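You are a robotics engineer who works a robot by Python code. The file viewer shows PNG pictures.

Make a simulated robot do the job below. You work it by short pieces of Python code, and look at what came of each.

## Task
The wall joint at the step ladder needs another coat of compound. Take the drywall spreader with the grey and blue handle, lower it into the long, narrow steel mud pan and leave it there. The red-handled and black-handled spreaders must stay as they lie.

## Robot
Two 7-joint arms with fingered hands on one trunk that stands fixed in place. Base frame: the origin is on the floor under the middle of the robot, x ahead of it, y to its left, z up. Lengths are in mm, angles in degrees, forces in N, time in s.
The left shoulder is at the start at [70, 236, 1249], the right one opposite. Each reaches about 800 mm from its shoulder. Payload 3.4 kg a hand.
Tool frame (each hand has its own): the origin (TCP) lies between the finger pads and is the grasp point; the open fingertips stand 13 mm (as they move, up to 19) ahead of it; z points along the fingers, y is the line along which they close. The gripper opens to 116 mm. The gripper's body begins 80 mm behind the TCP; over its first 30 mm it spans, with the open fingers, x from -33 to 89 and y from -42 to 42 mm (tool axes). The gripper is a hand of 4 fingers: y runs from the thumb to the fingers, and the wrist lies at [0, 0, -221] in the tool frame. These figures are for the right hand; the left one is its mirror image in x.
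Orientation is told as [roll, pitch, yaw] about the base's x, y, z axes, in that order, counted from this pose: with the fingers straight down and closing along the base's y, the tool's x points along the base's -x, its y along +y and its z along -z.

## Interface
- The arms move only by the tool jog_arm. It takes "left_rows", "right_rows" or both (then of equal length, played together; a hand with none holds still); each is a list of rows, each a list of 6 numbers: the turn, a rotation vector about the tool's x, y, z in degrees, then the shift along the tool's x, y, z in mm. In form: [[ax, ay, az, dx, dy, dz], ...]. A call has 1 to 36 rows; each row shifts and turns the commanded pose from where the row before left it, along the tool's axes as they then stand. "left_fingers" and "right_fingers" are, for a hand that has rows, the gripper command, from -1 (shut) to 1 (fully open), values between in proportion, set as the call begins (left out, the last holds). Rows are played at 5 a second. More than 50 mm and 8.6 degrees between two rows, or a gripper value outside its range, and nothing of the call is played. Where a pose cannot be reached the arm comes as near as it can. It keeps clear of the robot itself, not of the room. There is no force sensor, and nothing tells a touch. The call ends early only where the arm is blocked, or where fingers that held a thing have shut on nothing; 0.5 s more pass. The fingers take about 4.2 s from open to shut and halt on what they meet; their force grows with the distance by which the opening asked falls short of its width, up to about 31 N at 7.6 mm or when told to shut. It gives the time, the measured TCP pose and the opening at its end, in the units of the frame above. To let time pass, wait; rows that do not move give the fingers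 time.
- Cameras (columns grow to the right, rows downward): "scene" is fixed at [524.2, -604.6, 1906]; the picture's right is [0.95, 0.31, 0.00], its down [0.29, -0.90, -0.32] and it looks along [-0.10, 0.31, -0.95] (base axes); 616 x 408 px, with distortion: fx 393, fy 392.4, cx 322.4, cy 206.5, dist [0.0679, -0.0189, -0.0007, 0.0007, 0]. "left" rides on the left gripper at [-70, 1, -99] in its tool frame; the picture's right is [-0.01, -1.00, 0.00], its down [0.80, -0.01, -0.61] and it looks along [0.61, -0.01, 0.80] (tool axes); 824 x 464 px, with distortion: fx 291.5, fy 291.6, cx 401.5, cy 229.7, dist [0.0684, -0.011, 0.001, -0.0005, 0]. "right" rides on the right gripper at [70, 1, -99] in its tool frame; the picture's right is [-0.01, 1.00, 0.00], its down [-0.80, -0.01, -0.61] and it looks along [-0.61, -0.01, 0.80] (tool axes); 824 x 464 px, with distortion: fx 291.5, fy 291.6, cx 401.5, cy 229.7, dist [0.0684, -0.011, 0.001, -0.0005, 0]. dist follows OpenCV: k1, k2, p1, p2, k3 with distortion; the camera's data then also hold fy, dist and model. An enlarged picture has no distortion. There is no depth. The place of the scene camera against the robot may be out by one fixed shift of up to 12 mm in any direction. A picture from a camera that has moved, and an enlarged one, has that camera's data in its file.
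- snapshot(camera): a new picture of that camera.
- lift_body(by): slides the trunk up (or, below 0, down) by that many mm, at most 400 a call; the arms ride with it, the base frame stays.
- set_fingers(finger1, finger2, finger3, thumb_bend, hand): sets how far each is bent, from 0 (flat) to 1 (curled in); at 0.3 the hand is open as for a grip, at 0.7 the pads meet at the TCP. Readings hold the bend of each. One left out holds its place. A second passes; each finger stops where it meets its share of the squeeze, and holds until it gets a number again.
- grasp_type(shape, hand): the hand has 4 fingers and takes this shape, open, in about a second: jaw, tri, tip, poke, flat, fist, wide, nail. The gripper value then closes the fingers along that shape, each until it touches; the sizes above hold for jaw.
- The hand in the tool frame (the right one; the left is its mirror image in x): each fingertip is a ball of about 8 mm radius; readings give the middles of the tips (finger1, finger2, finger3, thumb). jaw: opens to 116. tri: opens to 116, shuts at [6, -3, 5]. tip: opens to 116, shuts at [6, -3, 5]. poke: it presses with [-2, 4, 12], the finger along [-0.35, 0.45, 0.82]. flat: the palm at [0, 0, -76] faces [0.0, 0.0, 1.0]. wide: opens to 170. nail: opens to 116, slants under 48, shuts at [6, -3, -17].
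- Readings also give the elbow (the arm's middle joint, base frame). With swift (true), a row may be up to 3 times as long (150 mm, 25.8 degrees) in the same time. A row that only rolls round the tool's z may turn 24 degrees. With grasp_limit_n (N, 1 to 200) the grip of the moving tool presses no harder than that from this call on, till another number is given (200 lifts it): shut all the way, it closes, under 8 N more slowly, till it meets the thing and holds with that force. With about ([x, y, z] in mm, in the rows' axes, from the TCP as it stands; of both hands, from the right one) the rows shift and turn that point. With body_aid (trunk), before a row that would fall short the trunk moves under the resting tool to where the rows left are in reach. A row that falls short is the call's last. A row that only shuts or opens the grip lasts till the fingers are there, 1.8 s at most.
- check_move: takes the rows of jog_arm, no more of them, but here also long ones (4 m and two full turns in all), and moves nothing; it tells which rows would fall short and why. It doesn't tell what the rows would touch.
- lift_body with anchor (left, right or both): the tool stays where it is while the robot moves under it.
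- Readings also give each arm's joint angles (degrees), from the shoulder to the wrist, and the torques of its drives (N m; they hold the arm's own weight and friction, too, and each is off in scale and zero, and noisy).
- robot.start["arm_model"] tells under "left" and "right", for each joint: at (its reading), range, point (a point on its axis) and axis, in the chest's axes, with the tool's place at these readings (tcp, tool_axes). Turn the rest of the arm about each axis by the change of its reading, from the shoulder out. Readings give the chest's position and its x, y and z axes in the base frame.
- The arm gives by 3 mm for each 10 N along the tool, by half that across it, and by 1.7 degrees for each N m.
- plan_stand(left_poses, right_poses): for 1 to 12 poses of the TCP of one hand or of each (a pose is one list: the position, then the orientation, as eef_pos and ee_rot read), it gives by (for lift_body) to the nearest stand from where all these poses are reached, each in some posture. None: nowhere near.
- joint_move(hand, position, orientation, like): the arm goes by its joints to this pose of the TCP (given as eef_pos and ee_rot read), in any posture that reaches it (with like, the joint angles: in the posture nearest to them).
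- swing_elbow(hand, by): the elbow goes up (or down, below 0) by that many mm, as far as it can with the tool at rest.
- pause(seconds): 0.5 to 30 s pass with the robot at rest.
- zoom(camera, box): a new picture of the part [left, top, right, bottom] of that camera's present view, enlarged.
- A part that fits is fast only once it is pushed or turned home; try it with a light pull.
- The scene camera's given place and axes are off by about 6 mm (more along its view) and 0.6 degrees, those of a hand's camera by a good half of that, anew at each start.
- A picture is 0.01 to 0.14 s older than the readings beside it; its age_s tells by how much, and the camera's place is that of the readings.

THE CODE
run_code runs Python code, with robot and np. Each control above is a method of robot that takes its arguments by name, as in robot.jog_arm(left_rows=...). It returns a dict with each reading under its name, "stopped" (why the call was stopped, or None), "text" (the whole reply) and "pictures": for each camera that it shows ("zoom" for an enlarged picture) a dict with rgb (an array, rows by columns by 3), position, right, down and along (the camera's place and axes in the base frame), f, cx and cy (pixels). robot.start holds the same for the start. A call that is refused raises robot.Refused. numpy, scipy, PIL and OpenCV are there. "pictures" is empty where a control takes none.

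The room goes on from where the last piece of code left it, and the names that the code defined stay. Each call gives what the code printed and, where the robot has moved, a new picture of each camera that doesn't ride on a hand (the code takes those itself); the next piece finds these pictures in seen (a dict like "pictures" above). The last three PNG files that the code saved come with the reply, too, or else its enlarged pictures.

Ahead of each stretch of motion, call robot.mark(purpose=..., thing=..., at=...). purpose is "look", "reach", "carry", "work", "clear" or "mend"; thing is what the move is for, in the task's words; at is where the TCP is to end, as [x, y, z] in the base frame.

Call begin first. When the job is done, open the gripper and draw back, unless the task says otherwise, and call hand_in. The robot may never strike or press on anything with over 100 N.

Request:
begin()

```text
The code runs in /workdir/runs/start0.
time_s: 0.0
left_eef_pos: [467.9, -81.6, 1285.6]
left_ee_rot: [0.1, 0.1, 0.1]
left_grip_width: 116.0
left_shape: jaw
left_bend: [0.3, 0.3, 0.3, 0.3]
left_fingertips: [[-18.9, 65.6, 5.3], [19.1, 65.9, 5.3], [19.6, -65.8, 5.5], [-19.2, -65.9, 5.5]]
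left_joint angles: [123.4, -15.5, -90.7, 34.6, -62.6, 110.3, -35.0]
left_joint torques: [7.27, 6.44, 3.8, -1.82, -0.09, -0.02, -0.06]
left_elbow: [282.1, 136.9, 1388.6]
right_eef_pos: [349.6, -473.0, 1358.3]
right_ee_rot: [0.1, 0.0, 0.0]
right_grip_width: 116.0
right_shape: jaw
right_bend: [0.3, 0.3, 0.3, 0.3]
right_fingertips: [[19.0, 66.4, 5.3], [-18.6, 66.4, 5.3], [-18.6, -66.3, 4.7], [18.4, -65.5, 5.3]]
right_joint angles: [7.1, 139.2, 3.0, 75.3, -43.1, 109.9, 82.1]
right_joint torques: [2.91, 11.65, 2.82, -4.26, -0.05, 0.02, -0.03]
right_elbow: [71.8, -413.4, 1459.5]
trunk travel left (down, up): [-756.0, 184.0]
chest position: [1.9, -3.3, 1249.3]
chest axes: [[1.0, 0.0002, -0.0022], [-0.0002, 1.0, 0.0019], [0.0022, -0.0019, 1.0]]
at 0 s; pictures: scene
```

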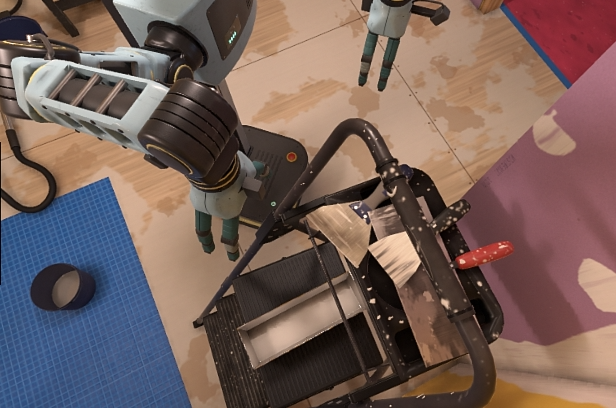

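```python
from PIL import Image
import json
print(robot.start.keys())
print(robot.start['arm_model'])
def save(p,name,scale=1):
    im=Image.fromarray(np.asarray(p['rgb']).astype('uint8'))
    if scale!=1: im=im.resize((int(im.width*scale),int(im.height*scale)),Image.LANCZOS)
    im.save(name)
def info(p): return {k:(np.round(v,3).tolist() if not isinstance(v,str) else v) for k,v in p.items() if k!='rgb'}
z=robot.zoom(camera='scene',box=[280,140,540,330])
print(z['pictures'].keys()); Z0=z['pictures']['zoom']; print(info(Z0), Z0['rgb'].shape)
save(Z0,'z.png')
L0=robot.snapshot(camera='left')['pictures']['left']; save(L0,'l.png',1.5); print(info(L0))
R0=robot.snapshot(camera='right')['pictures']['right']; save(R0,'r.png',1.5); print(info(R0))
S0=robot.start['pictures']['scene']; print(info(S0))
```

```text
dict_keys(['stopped', 'text', 'time_s', 'left_eef_pos', 'left_ee_rot', 'left_grip_width', 'left_shape', 'left_bend', 'left_fingertips', 'left_joint angles', 'left_joint torques', 'left_elbow', 'right_eef_pos', 'right_ee_rot', 'right_grip_width', 'right_shape', 'right_bend', 'right_fingertips', 'right_joint angles', 'right_joint torques', 'right_elbow', 'trunk travel left (down, up)', 'chest position', 'chest axes', 'pictures', 'arm_model'])
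{'left': {'at': [123.45, -15.52, -90.68, 34.6, -62.63, 110.28, -35.03], 'range': [[-66.0, 170.0], [-23.0, 147.0], [-147.0, 147.0], [2.0, 144.0], [-164.0, 164.0], [-115.0, 115.0], [-172.0, 172.0]], 'point': [[67.3, 171.6, -0.1], [67.3, 238.5, -0.2], [133.1, 216.6, 43.5], [280.6, 137.9, 141.2], [351.0, 81.9, 187.6], [462.1, -76.4, 259.9], [462.2, -76.5, 204.9]], 'axis': [[0.0, -1.0, 0.0019], [-0.553, 0.0016, 0.8332], [-0.8028, 0.2666, -0.5333], [0.5556, 0.0099, -0.8314], [-0.538, 0.7667, -0.3504], [0.8184, 0.5746, 0.0008], [-0.003, 0.0029, 1.0]], 'slides': [False, False, False, False, False, False, False], 'tcp': [462.7, -77.0, 38.5], 'tool_axes': [[-1.0, -0.0008, -0.003], [-0.0008, 1.0, -0.0029], [0.003, -0.0029, -1.0]]}, 'right': {'at': [7.05, 139.18, 3.02, 75.31, -43.1, 109.9, 82.15], 'range': [[-66.0, 170.0], [-23.0, 147.0], [-147.0, 147.0], [2.0, 144.0], [-164.0, 164.0], [-115.0, 115.0], [-172.0, 172.0]], 'point': [[67.3, -166.8, 0.6], [67.3, -233.7, 0.7], [59.5, -287.2, 62.4], [69.7, -410.9, 211.0], [150.2, -441.6, 264.1], [342.2, -467.7, 335.2], [342.4, -467.9, 280.2]], 'axis': [[0.0, -1.0, 0.0019], [-0.9922, -0.0002, -0.1249], [-0.0946, -0.6522, 0.7521], [-0.1338, 0.757, 0.6396], [0.9303, -0.1265, 0.3443], [0.1357, 0.9907, -0.0025], [0.0039, -0.0031, -1.0]], 'slides': [False, False, False, False, False, False, False], 'tcp': [343.1, -468.4, 113.7], 'tool_axes': [[-1.0, -0.0009, -0.0039], [-0.0009, 1.0, -0.0031], [0.0039, -0.0031, -1.0]]}}
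dict_keys(['zoom'])
{'position': [524.2, -604.6, 1906.0], 'right': [0.952, 0.307, 0.0], 'down': [0.291, -0.901, -0.323], 'along': [-0.099, 0.307, -0.946], 'f': 852.4, 'cx': 122.5, 'cy': 144.0, 'age_s': 0.1} (411, 616, 3)
{'position': [539.3, -79.8, 1384.1], 'right': [0.011, -1.0, -0.002], 'down': [-0.794, -0.01, 0.608], 'along': [-0.608, -0.005, -0.794], 'f': 291.5, 'cx': 401.5, 'cy': 229.7, 'fy': 291.6, 'dist': [0.068, -0.011, 0.001, -0.0, 0.0], 'model': 'radial', 'age_s': 0.095}
{'position': [279.2, -474.1, 1457.5], 'right': [0.007, 1.0, 0.002], 'down': [0.796, -0.007, 0.606], 'along': [0.606, -0.003, -0.796], 'f': 291.5, 'cx': 401.5, 'cy': 229.7, 'fy': 291.6, 'dist': [0.068, -0.011, 0.001, -0.0, 0.0], 'model': 'radial', 'age_s': 0.086}
{'position': [524.2, -604.6, 1906.0], 'right': [0.952, 0.307, 0.0], 'down': [0.291, -0.901, -0.323], 'along': [-0.099, 0.307, -0.946], 'f': 393.0, 'cx': 322.4, 'cy': 206.5, 'fy': 392.4, 'dist': [0.068, -0.019, -0.001, 0.001, 0.0], 'model': 'radial', 'age_s': 0.1}
at 0 s; pictures: z.png, l.png, r.png
```

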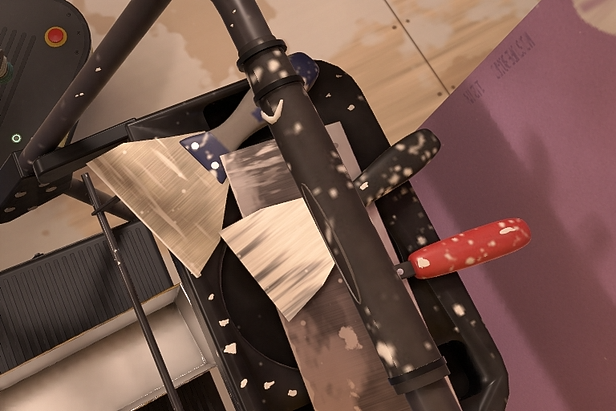

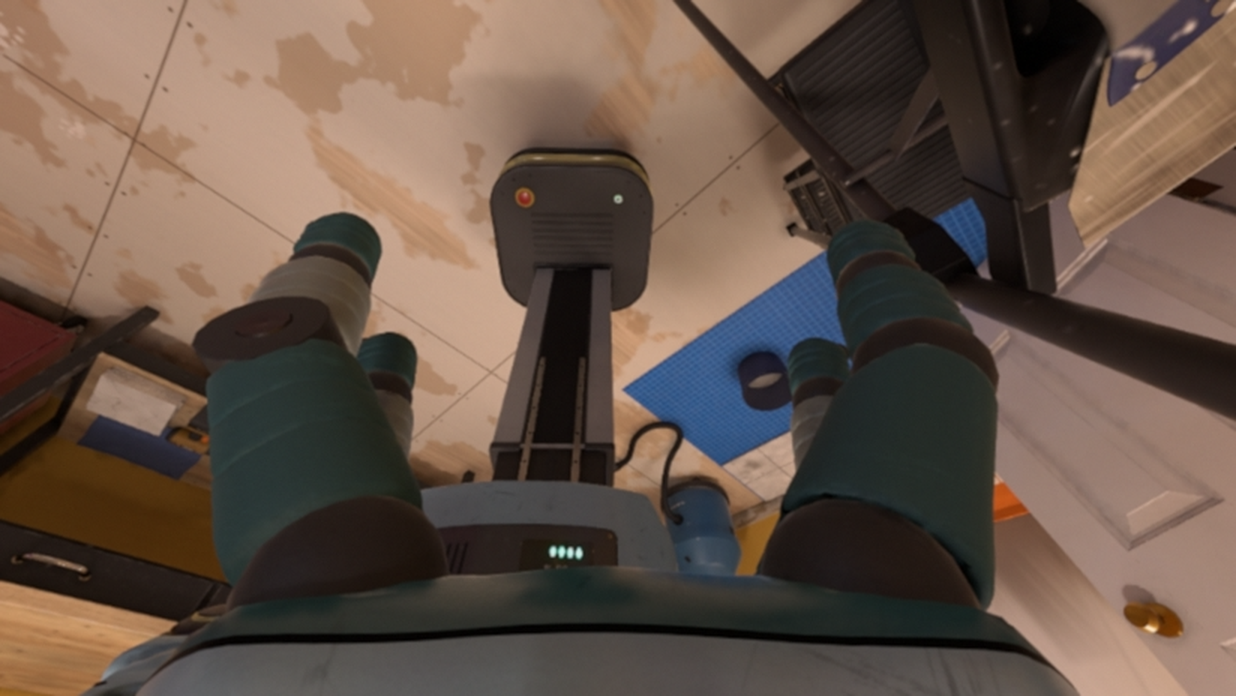

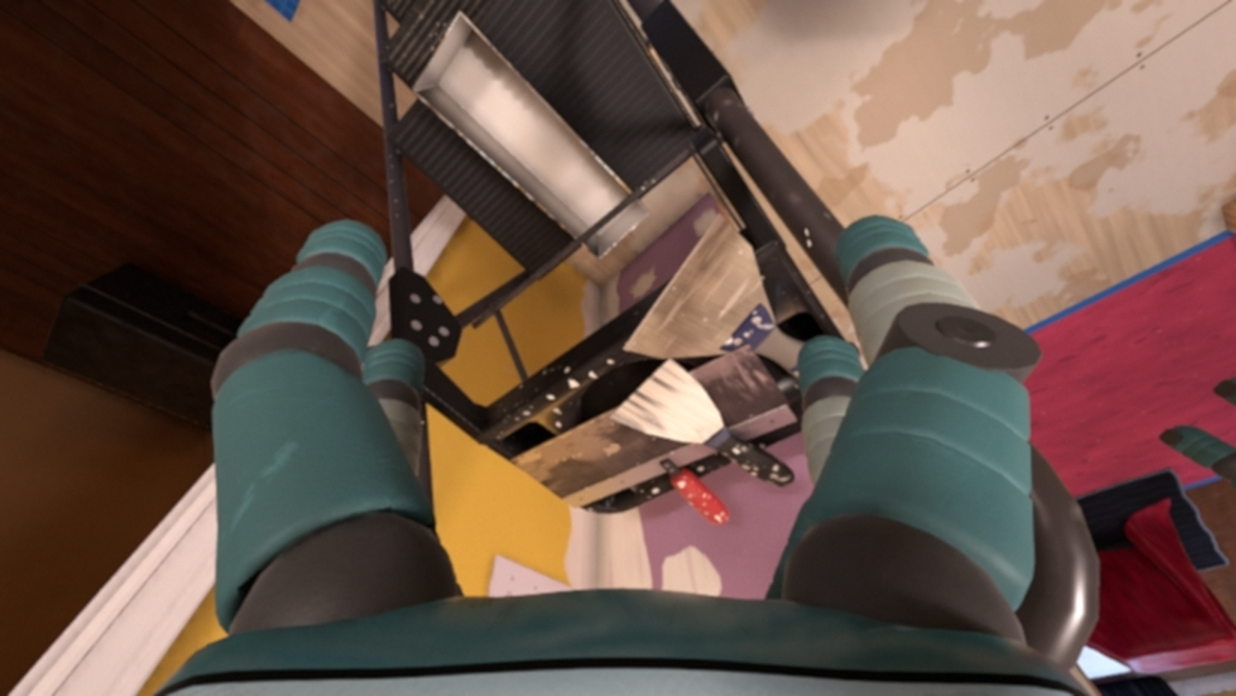

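```python
Z1=robot.zoom(camera='scene',box=[295,160,435,280])['pictures']['zoom']; save(Z1,'z1.png',2); print(info(Z1),Z1['rgb'].shape)
Z2=robot.zoom(camera='scene',box=[210,230,410,400])['pictures']['zoom']; save(Z2,'z2.png',2); print(info(Z2),Z2['rgb'].shape)
save(S0,'s.png',2.5)
```

```text
{'position': [524.2, -604.6, 1906.0], 'right': [0.952, 0.307, 0.0], 'down': [0.291, -0.901, -0.323], 'along': [-0.099, 0.307, -0.946], 'f': 1346.0, 'cx': 163.1, 'cy': 159.1, 'age_s': 0.1} (411, 616, 3)
{'position': [524.2, -604.6, 1906.0], 'right': [0.952, 0.307, 0.0], 'down': [0.291, -0.901, -0.323], 'along': [-0.099, 0.307, -0.946], 'f': 962.4, 'cx': 338.0, 'cy': -57.5, 'age_s': 0.1} (411, 616, 3)
at 0 s; pictures: z1.png, z2.png, s.png
```

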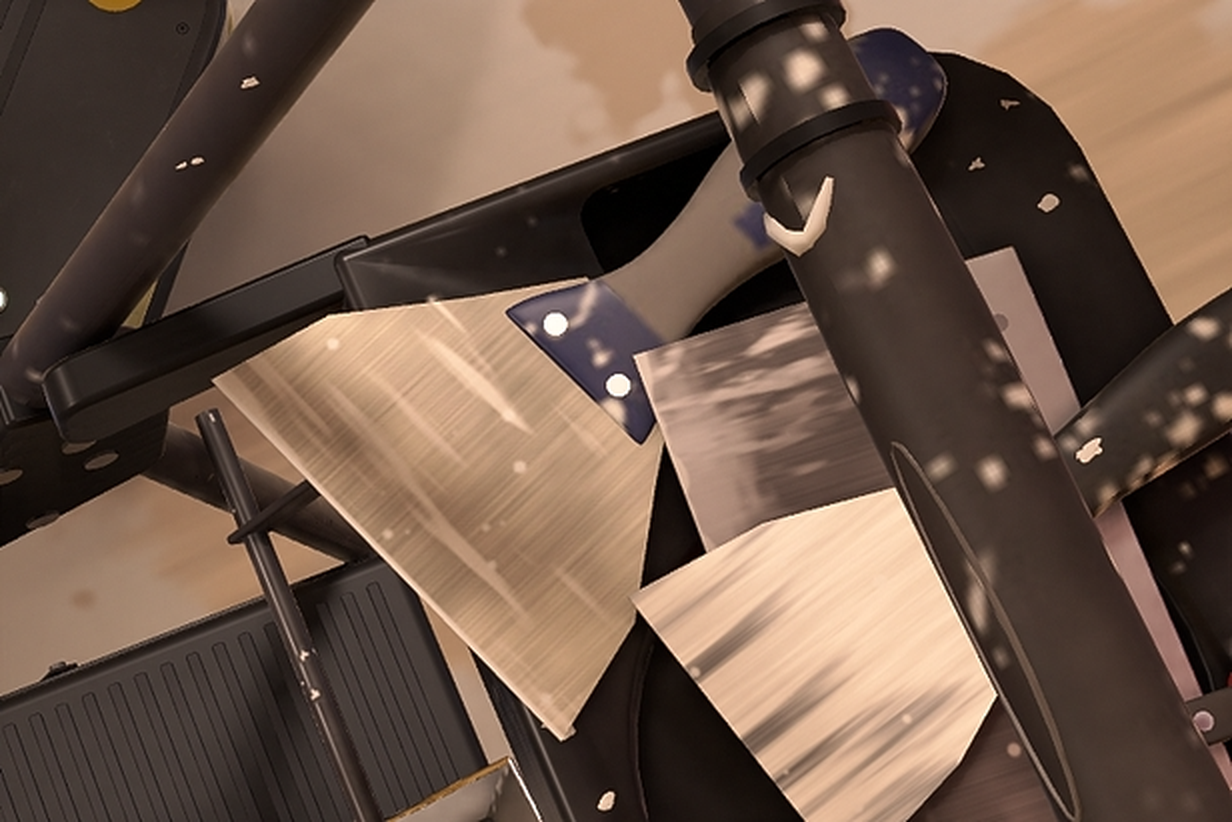

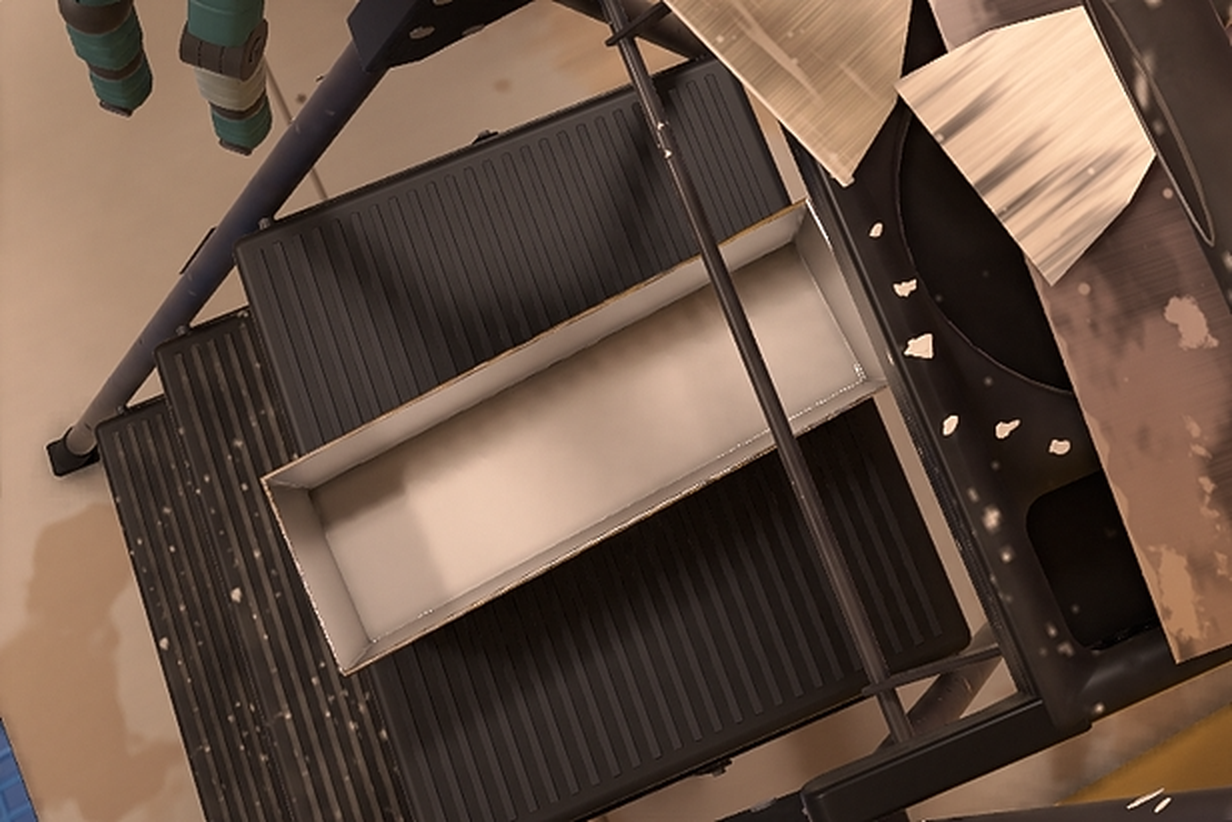

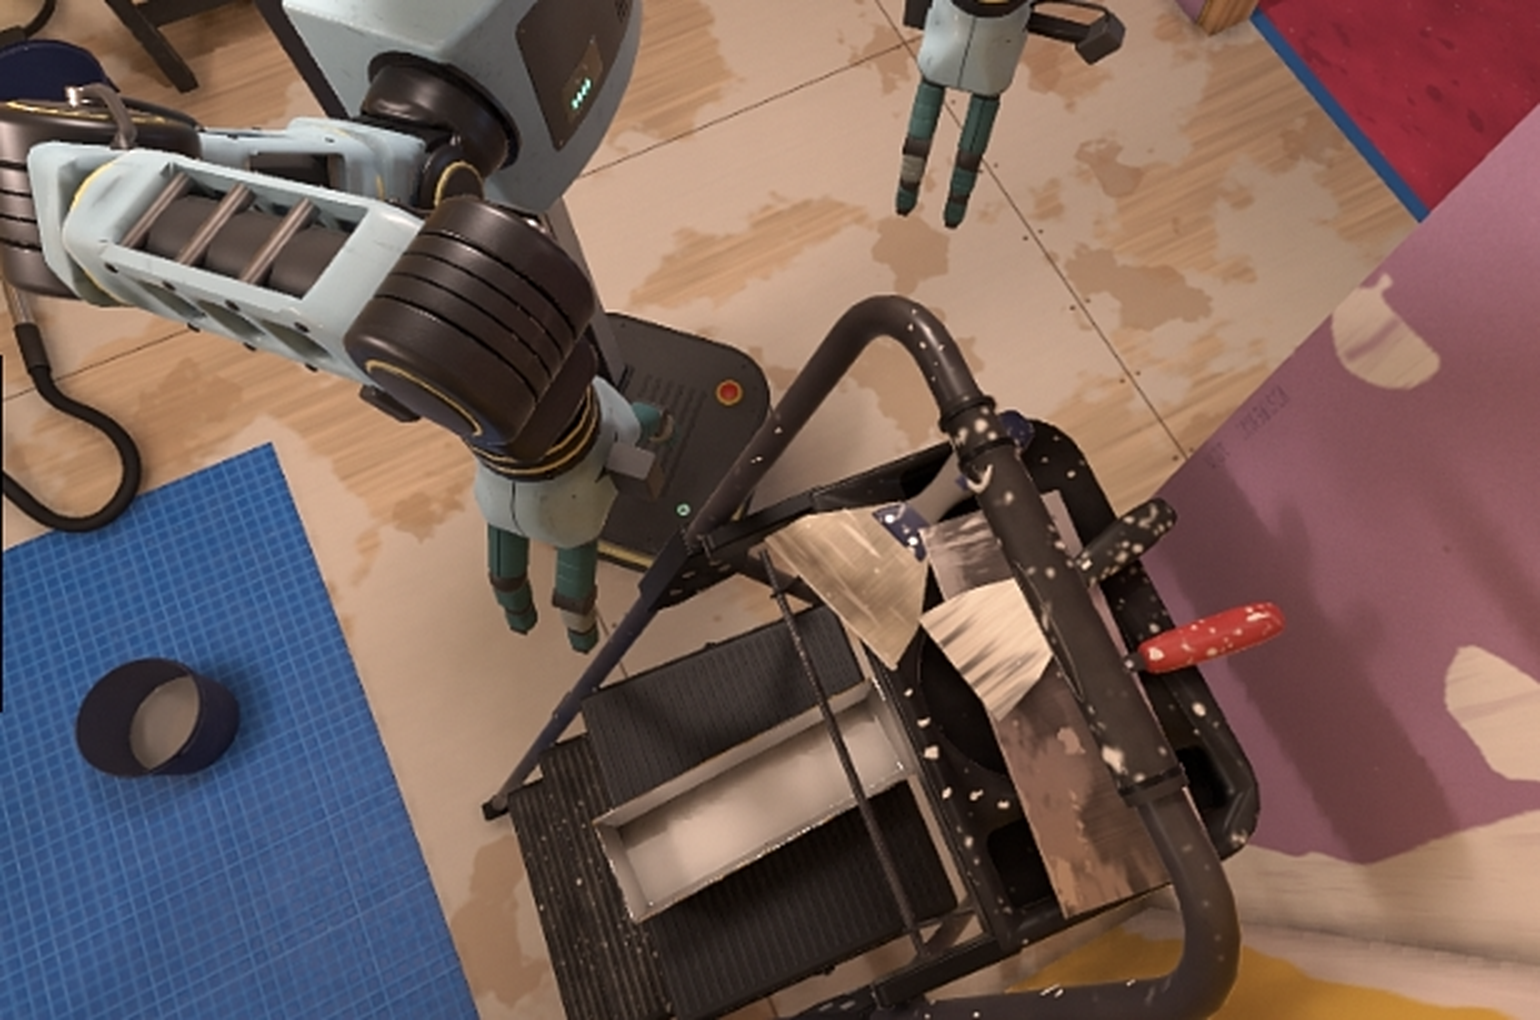

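```python
Z3=robot.zoom(camera='right',box=[330,120,600,360])['pictures']['zoom']; save(Z3,'z3.png',2); print(info(Z3),Z3['rgb'].shape)
Z4=robot.zoom(camera='right',box=[240,0,520,240])['pictures']['zoom']; save(Z4,'z4.png',2); print(info(Z4),Z4['rgb'].shape)
Z5=robot.zoom(camera='left',box=[560,0,824,280])['pictures']['zoom']; save(Z5,'z5.png',2); print(info(Z5),Z5['rgb'].shape)
```

```text
{'position': [279.2, -474.1, 1457.5], 'right': [0.007, 1.0, 0.002], 'down': [0.796, -0.007, 0.606], 'along': [0.606, -0.003, -0.796], 'f': 566.5, 'cx': 293.2, 'cy': 210.8, 'age_s': 0.086} (460, 824, 3)
{'position': [279.2, -474.1, 1457.5], 'right': [0.007, 1.0, 0.002], 'down': [0.796, -0.007, 0.606], 'along': [0.606, -0.003, -0.796], 'f': 577.0, 'cx': 452.5, 'cy': 439.4, 'age_s': 0.086} (460, 824, 3)
{'position': [539.3, -79.8, 1384.1], 'right': [0.011, -1.0, -0.002], 'down': [-0.794, -0.01, 0.608], 'along': [-0.608, -0.005, -0.794], 'f': 499.0, 'cx': 131.4, 'cy': 375.5, 'age_s': 0.095} (460, 824, 3)
at 0 s; pictures: z3.png, z4.png, z5.png
```

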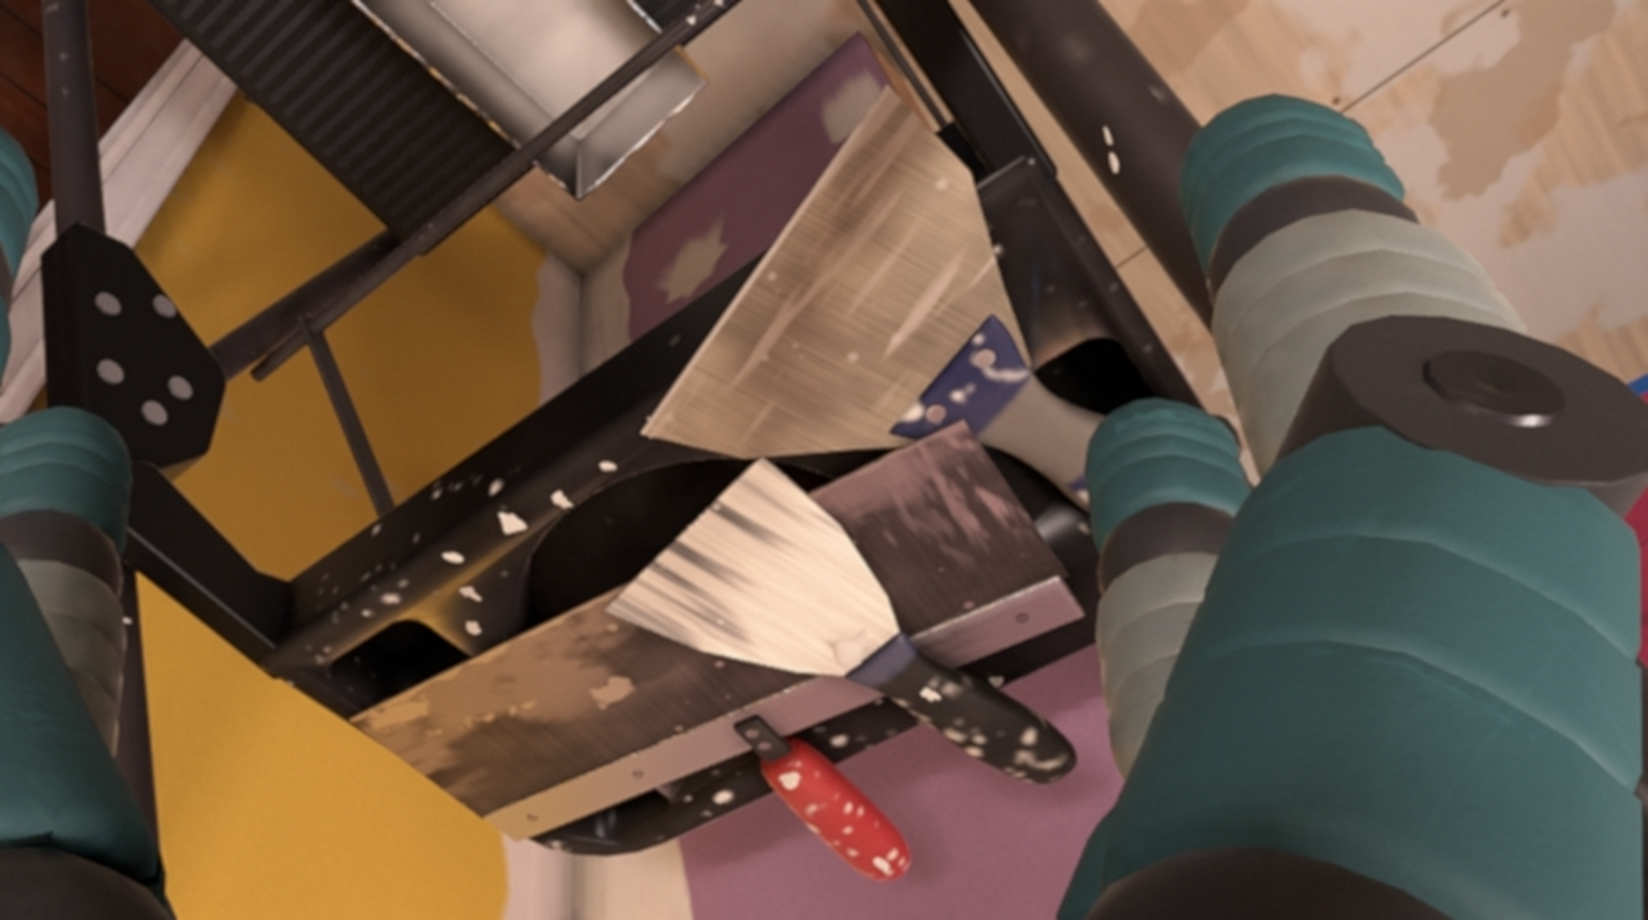

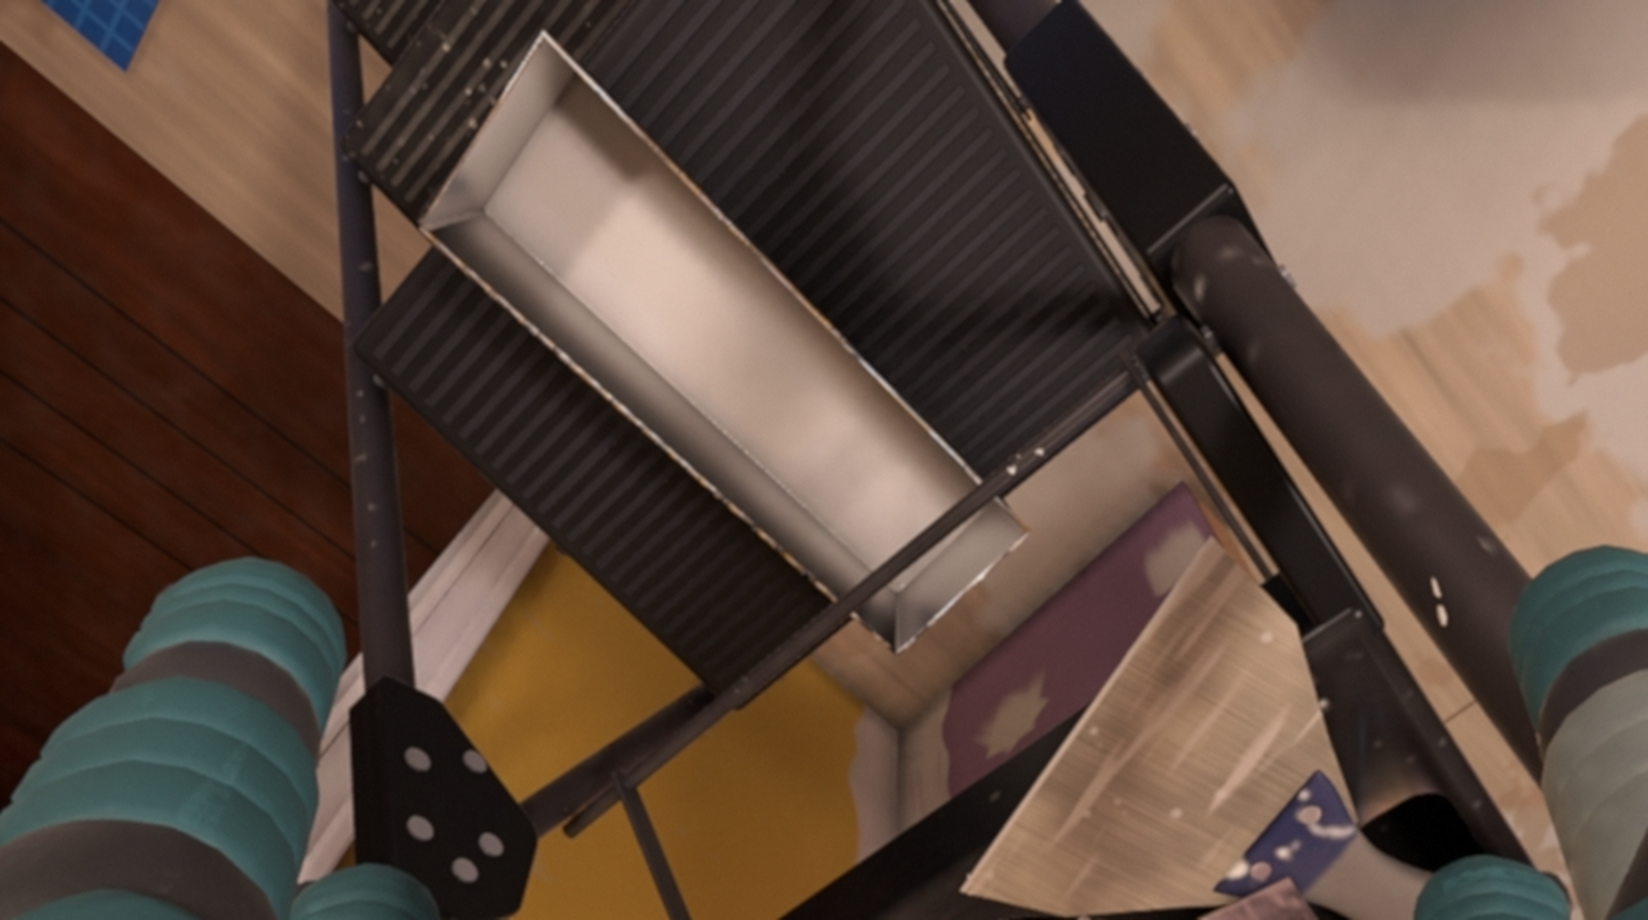

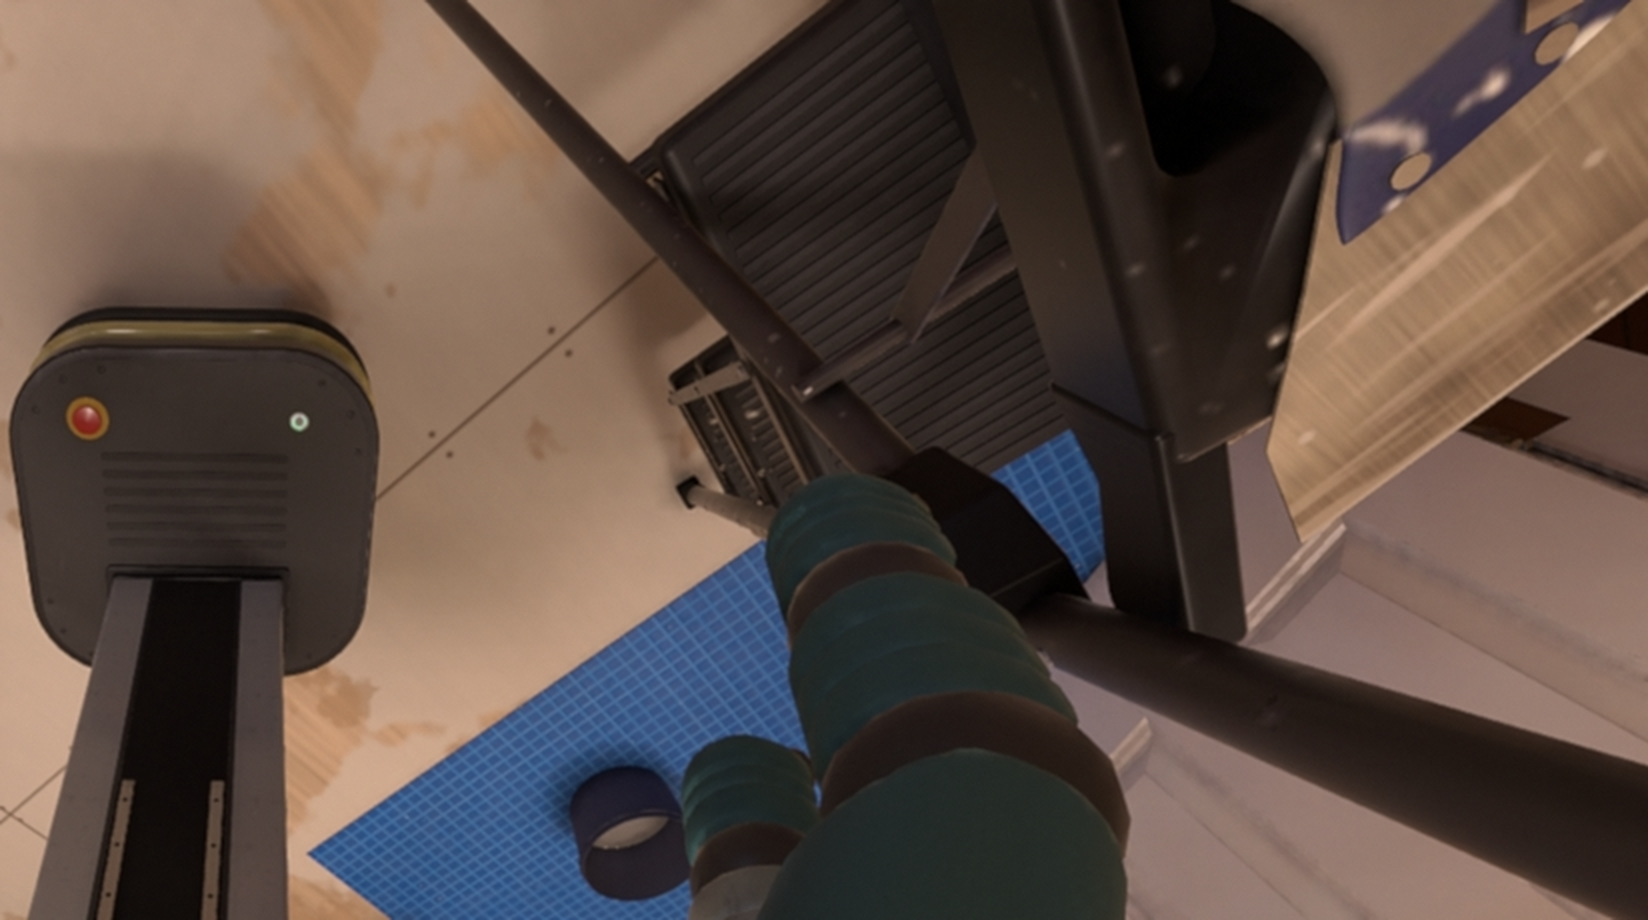

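```python
import cv2
from scipy.spatial.transform import Rotation as Rot
def ray(p,u,v,s=1):
    u=(u+0.5)/s-0.5; v=(v+0.5)/s-0.5
    if 'dist' in p:
        K=np.array([[p['f'],0,p['cx']],[0,p.get('fy',p['f']),p['cy']],[0,0,1]])
        x,y=cv2.undistortPoints(np.array([[[u,v]]],float),K,np.array(p['dist'],float))[0,0]
    else: x=(u-p['cx'])/p['f']; y=(v-p['cy'])/p['f']
    d=x*np.array(p['right'])+y*np.array(p['down'])+np.array(p['along'])
    return np.array(p['position'],float),d/np.linalg.norm(d)
def tri(*rs):
    A=np.zeros((3,3));b=np.zeros(3)
    for o,d in rs:
        M=np.eye(3)-np.outer(d,d);A+=M;b+=M@o
    X=np.linalg.solve(A,b)
    return X,[round(float(np.linalg.norm(np.cross(X-o,d))),1) for o,d in rs]
def proj(p,X,s=1):
    X=np.atleast_2d(X)-np.array(p['position'])
    c=np.stack([X@np.array(p['right']),X@np.array(p['down']),X@np.array(p['along'])],1)
    K=np.array([[p['f'],0,p['cx']],[0,p.get('fy',p['f']),p['cy']],[0,0,1]])
    uv=cv2.projectPoints(c,np.zeros(3),np.zeros(3),K,np.array(p.get('dist',[0,0,0,0,0]),float))[0][:,0]
    return (uv+0.5)*s-0.5
def atz(r,z): o,d=r; return o+d*(z-o[2])/d[2]
np.set_printoptions(precision=1,suppress=True)
P={}
pts={'A':[(Z1,214,379),(Z3,889,87),(Z5,1302,541)],
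'B':[(Z1,565,738),(Z3,643,432)],
'A2':[(Z1,328,315),(Z3,974,176),(Z5,1267,451)],
'B2':[(Z1,637,615),(Z3,752,458)],
'r1':[(Z1,555,324),(Z3,985,358),(Z5,1411,171)],
'r2':[(Z1,618,385),(Z3,935,413),(Z5,1556,44)],
'b1':[(Z1,507,311),(Z3,993,315),(Z5,1346,243)],
'b2':[(Z1,641,444),(Z3,891,432)],
'redc':[(Z1,635,355),(Z3,964,421),(Z5,1526,32)],
'redc2':[(Z1,1012,247),(Z3,1084,614)],
'redc3':[(Z2,1178,662),(Z3,350,720)],
'blk':[(Z1,633,597),(Z3,762,459)],
'blk2':[(Z2,1052,285),(Z3,607,609)],
'p1':[(Z2,263,477),(Z4,543,33)],
'p2':[(Z2,345,675),(Z4,420,226)],
'p3':[(Z2,808,198),(Z4,1027,532)],
'p4':[(Z2,886,385),(Z4,897,652)],
'q1':[(Z2,309,489),(Z4,555,104)],
'q2':[(Z2,371,641),(Z4,484,212)],
'q4':[(Z2,864,380),(Z4,895,592)],
'rodspot':[(Z2,667,153),(Z4,1013,468)],
'rodspot2':[(Z2,661,127),(Z4,1039,452)],
'trayspot':[(Z2,876,230),(Z3,608,466)],
'trayspot2':[(Z2,920,346),(Z3,511,522)],
'trayspot3':[(Z2,1059,446),(Z3,473,627)],
'traycorner':[(Z1,340,260),(Z3,1030,160),(Z5,1160,440)],
}
for k,l in pts.items():
    X,e=tri(*[ray(p,u,v,2) for p,u,v in l]);P[k]=X;print(k,X,e)
    if len(l)==3:
        print('   ',[tri(ray(*l[i],2),ray(*l[j],2)) for i,j in [(0,1),(0,2),(1,2)]])
for a,b in [('A','B'),('p1','p2'),('p3','p4'),('p1','p3'),('p2','p4'),('q1','q2'),('q2','q4')]: print(a,b,np.linalg.norm(P[a]-P[b]))
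```

```text
A [ 413.4 -379.9 1115.8] [2.5, 3.4, 2.6]
    [(array([ 413.3, -376.9, 1107.2]), [1.6, 1.6]), (array([ 415.6, -378.7, 1119. ]), [0.7, 0.7]), (array([ 412.5, -381.8, 1114.8]), [2.5, 2.5])]
B [ 548.1 -451.9 1111.7] [1.8, 1.8]
A2 [ 441.2 -349.6 1119.4] [1.6, 2.8, 2.5]
    [(array([ 441.2, -346.8, 1112.8]), [0.7, 0.7]), (array([ 442.9, -349.2, 1122. ]), [0.7, 0.7]), (array([ 440.6, -350.8, 1118.8]), [2.4, 2.4])]
B2 [ 558.4 -409.9 1115.1] [1.2, 1.2]
r1 [ 508.2 -333.9 1126.6] [2.3, 3.5, 2.6]
    [(array([ 509.5, -330.4, 1118.7]), [1.1, 1.1]), (array([ 509.8, -333.3, 1130.2]), [0.1, 0.1]), (array([ 507.3, -335.4, 1125.9]), [2.7, 2.7])]
r2 [ 531.8 -347.2 1127.3] [2.4, 3.4, 2.4]
    [(array([ 533.4, -344.1, 1119.9]), [1.4, 1.4]), (array([ 533.1, -346.3, 1130.9]), [0.1, 0.1]), (array([ 530.9, -348.8, 1126.5]), [2.5, 2.5])]
b1 [ 492.8 -333.1 1122.6] [2.4, 3.5, 2.6]
    [(array([ 494. , -329.4, 1114.3]), [1.2, 1.2]), (array([ 494.6, -332.4, 1126.3]), [0.2, 0.2]), (array([ 491.9, -334.7, 1121.8]), [2.7, 2.7])]
b2 [ 545.2 -358.3 1115.9] [0.9, 0.9]
redc [ 533.9 -337.  1129.5] [2.4, 3.4, 2.4]
    [(array([ 535.7, -333.6, 1121.8]), [1.2, 1.2]), (array([ 535.2, -336.3, 1133.1]), [0.2, 0.2]), (array([ 532.9, -338.5, 1128.9]), [2.5, 2.5])]
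redc2 [ 637.1 -264.3 1124.5] [0.6, 0.6]
redc3 [ 719.7 -588.5 1113.2] [1.4, 1.4]
blk [ 555.6 -406.5 1119.3] [1.6, 1.6]
blk2 [ 638.  -466.2 1119.4] [1.3, 1.3]
p1 [ 291.4 -644.5  775.2] [1.6, 1.6]
p2 [ 372. -727.  769.] [1.0, 1.0]
p3 [ 538.9 -398.9  767. ] [1.5, 1.5]
p4 [ 612.9 -484.1  775.2] [3.5, 3.5]
q1 [ 319.3 -642.6  780.9] [1.8, 1.8]
q2 [ 372.6 -711.   711.1] [0.3, 0.3]
q4 [ 603.8 -481.9  704.2] [0.5, 0.5]
rodspot [ 459.3 -421.5  894.2] [1.0, 1.0]
rodspot2 [ 451.9 -409.3  894. ] [1.1, 1.1]
trayspot [ 564.7 -465.7 1112. ] [1.5, 1.5]
trayspot2 [ 594.2 -505.2 1112.1] [1.8, 1.8]
trayspot3 [ 657.1 -525.4 1111.8] [1.5, 1.5]
traycorner [ 439.5 -328.4 1109.8] [1.9, 2.2, 2.9]
    [(array([ 438.6, -326.5, 1106.5]), [1.2, 1.2]), (array([ 440.9, -327.8, 1112.3]), [1.9, 1.9]), (array([ 439.7, -329.7, 1108.6]), [2.3, 2.3])]
A B 152.83558590468192
p1 p2 115.48402854219125
p3 p4 113.21142280219739
p1 p3 348.79235507044024
p2 p4 342.151679451689
q1 q2 111.30290890153127
q2 q4 325.60514933830547
at 0 s; pictures: none, as the robot has not moved
```

```python
Z6=robot.zoom(camera='scene',box=[250,100,450,250])['pictures']['zoom']; save(Z6,'z6.png',2)
Z7=robot.zoom(camera='scene',box=[340,160,440,230])['pictures']['zoom']; save(Z7,'z7.png',2)
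Z8=robot.zoom(camera='left',box=[690,0,824,90])['pictures']['zoom']; save(Z8,'z8.png',2)
```

```text
at 0 s; pictures: z6.png, z7.png, z8.png
```

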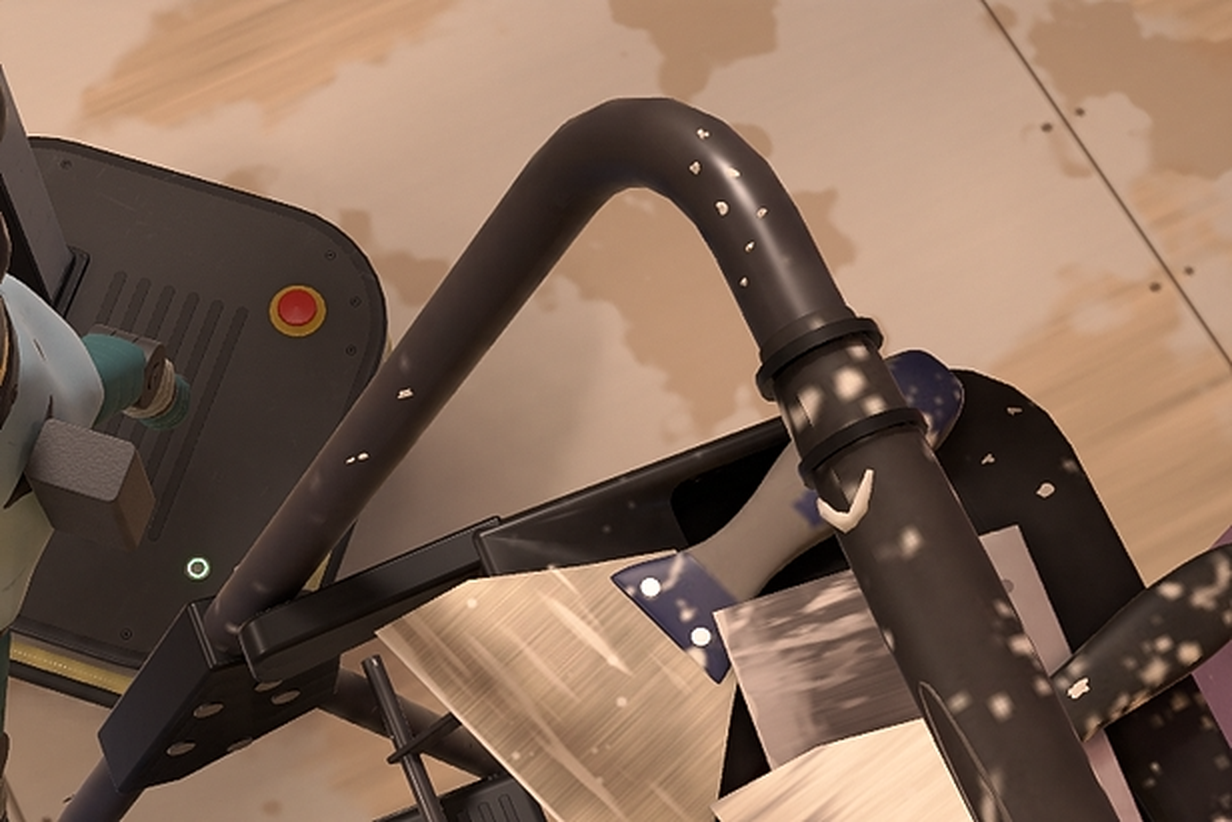

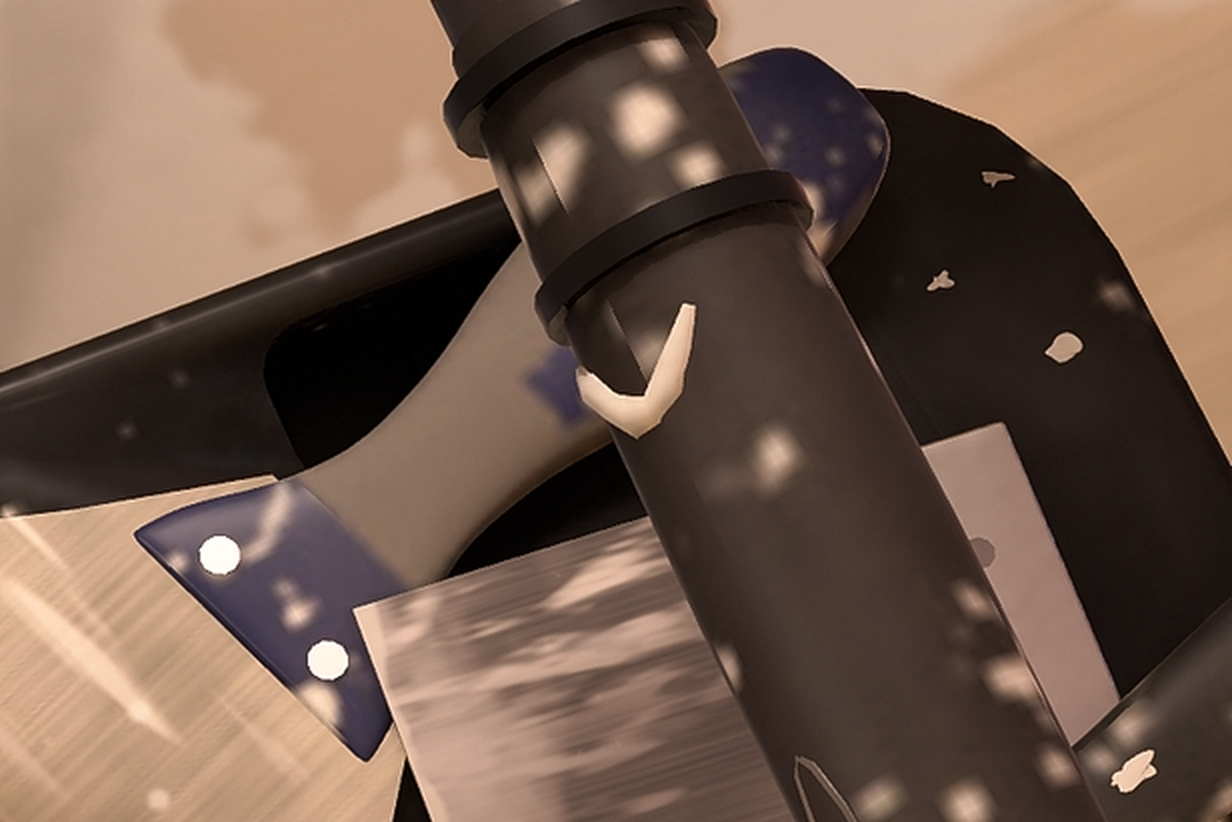

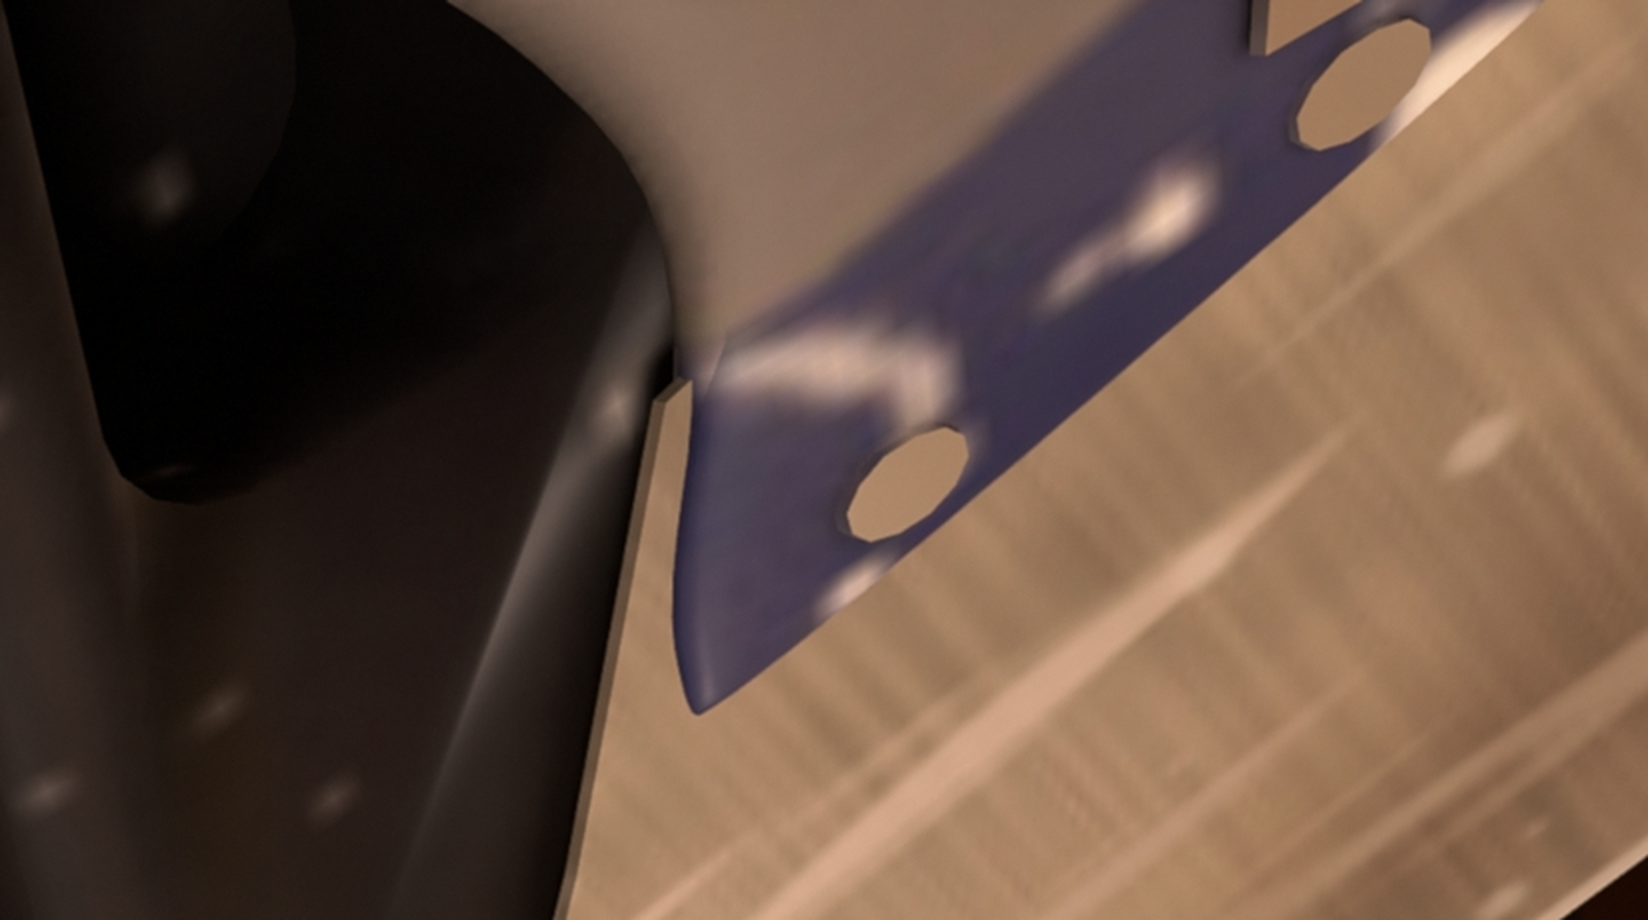

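```python
Z9=robot.zoom(camera='right',box=[450,185,570,265])['pictures']['zoom']; save(Z9,'z9.png',2)
Z10=robot.zoom(camera='scene',box=[290,260,530,408])['pictures']['zoom']; save(Z10,'z10.png',2)
Z11=robot.zoom(camera='right',box=[560,220,824,464])['pictures']['zoom']; save(Z11,'z11.png',2)
```

```text
at 0 s; pictures: z9.png, z10.png, z11.png
```

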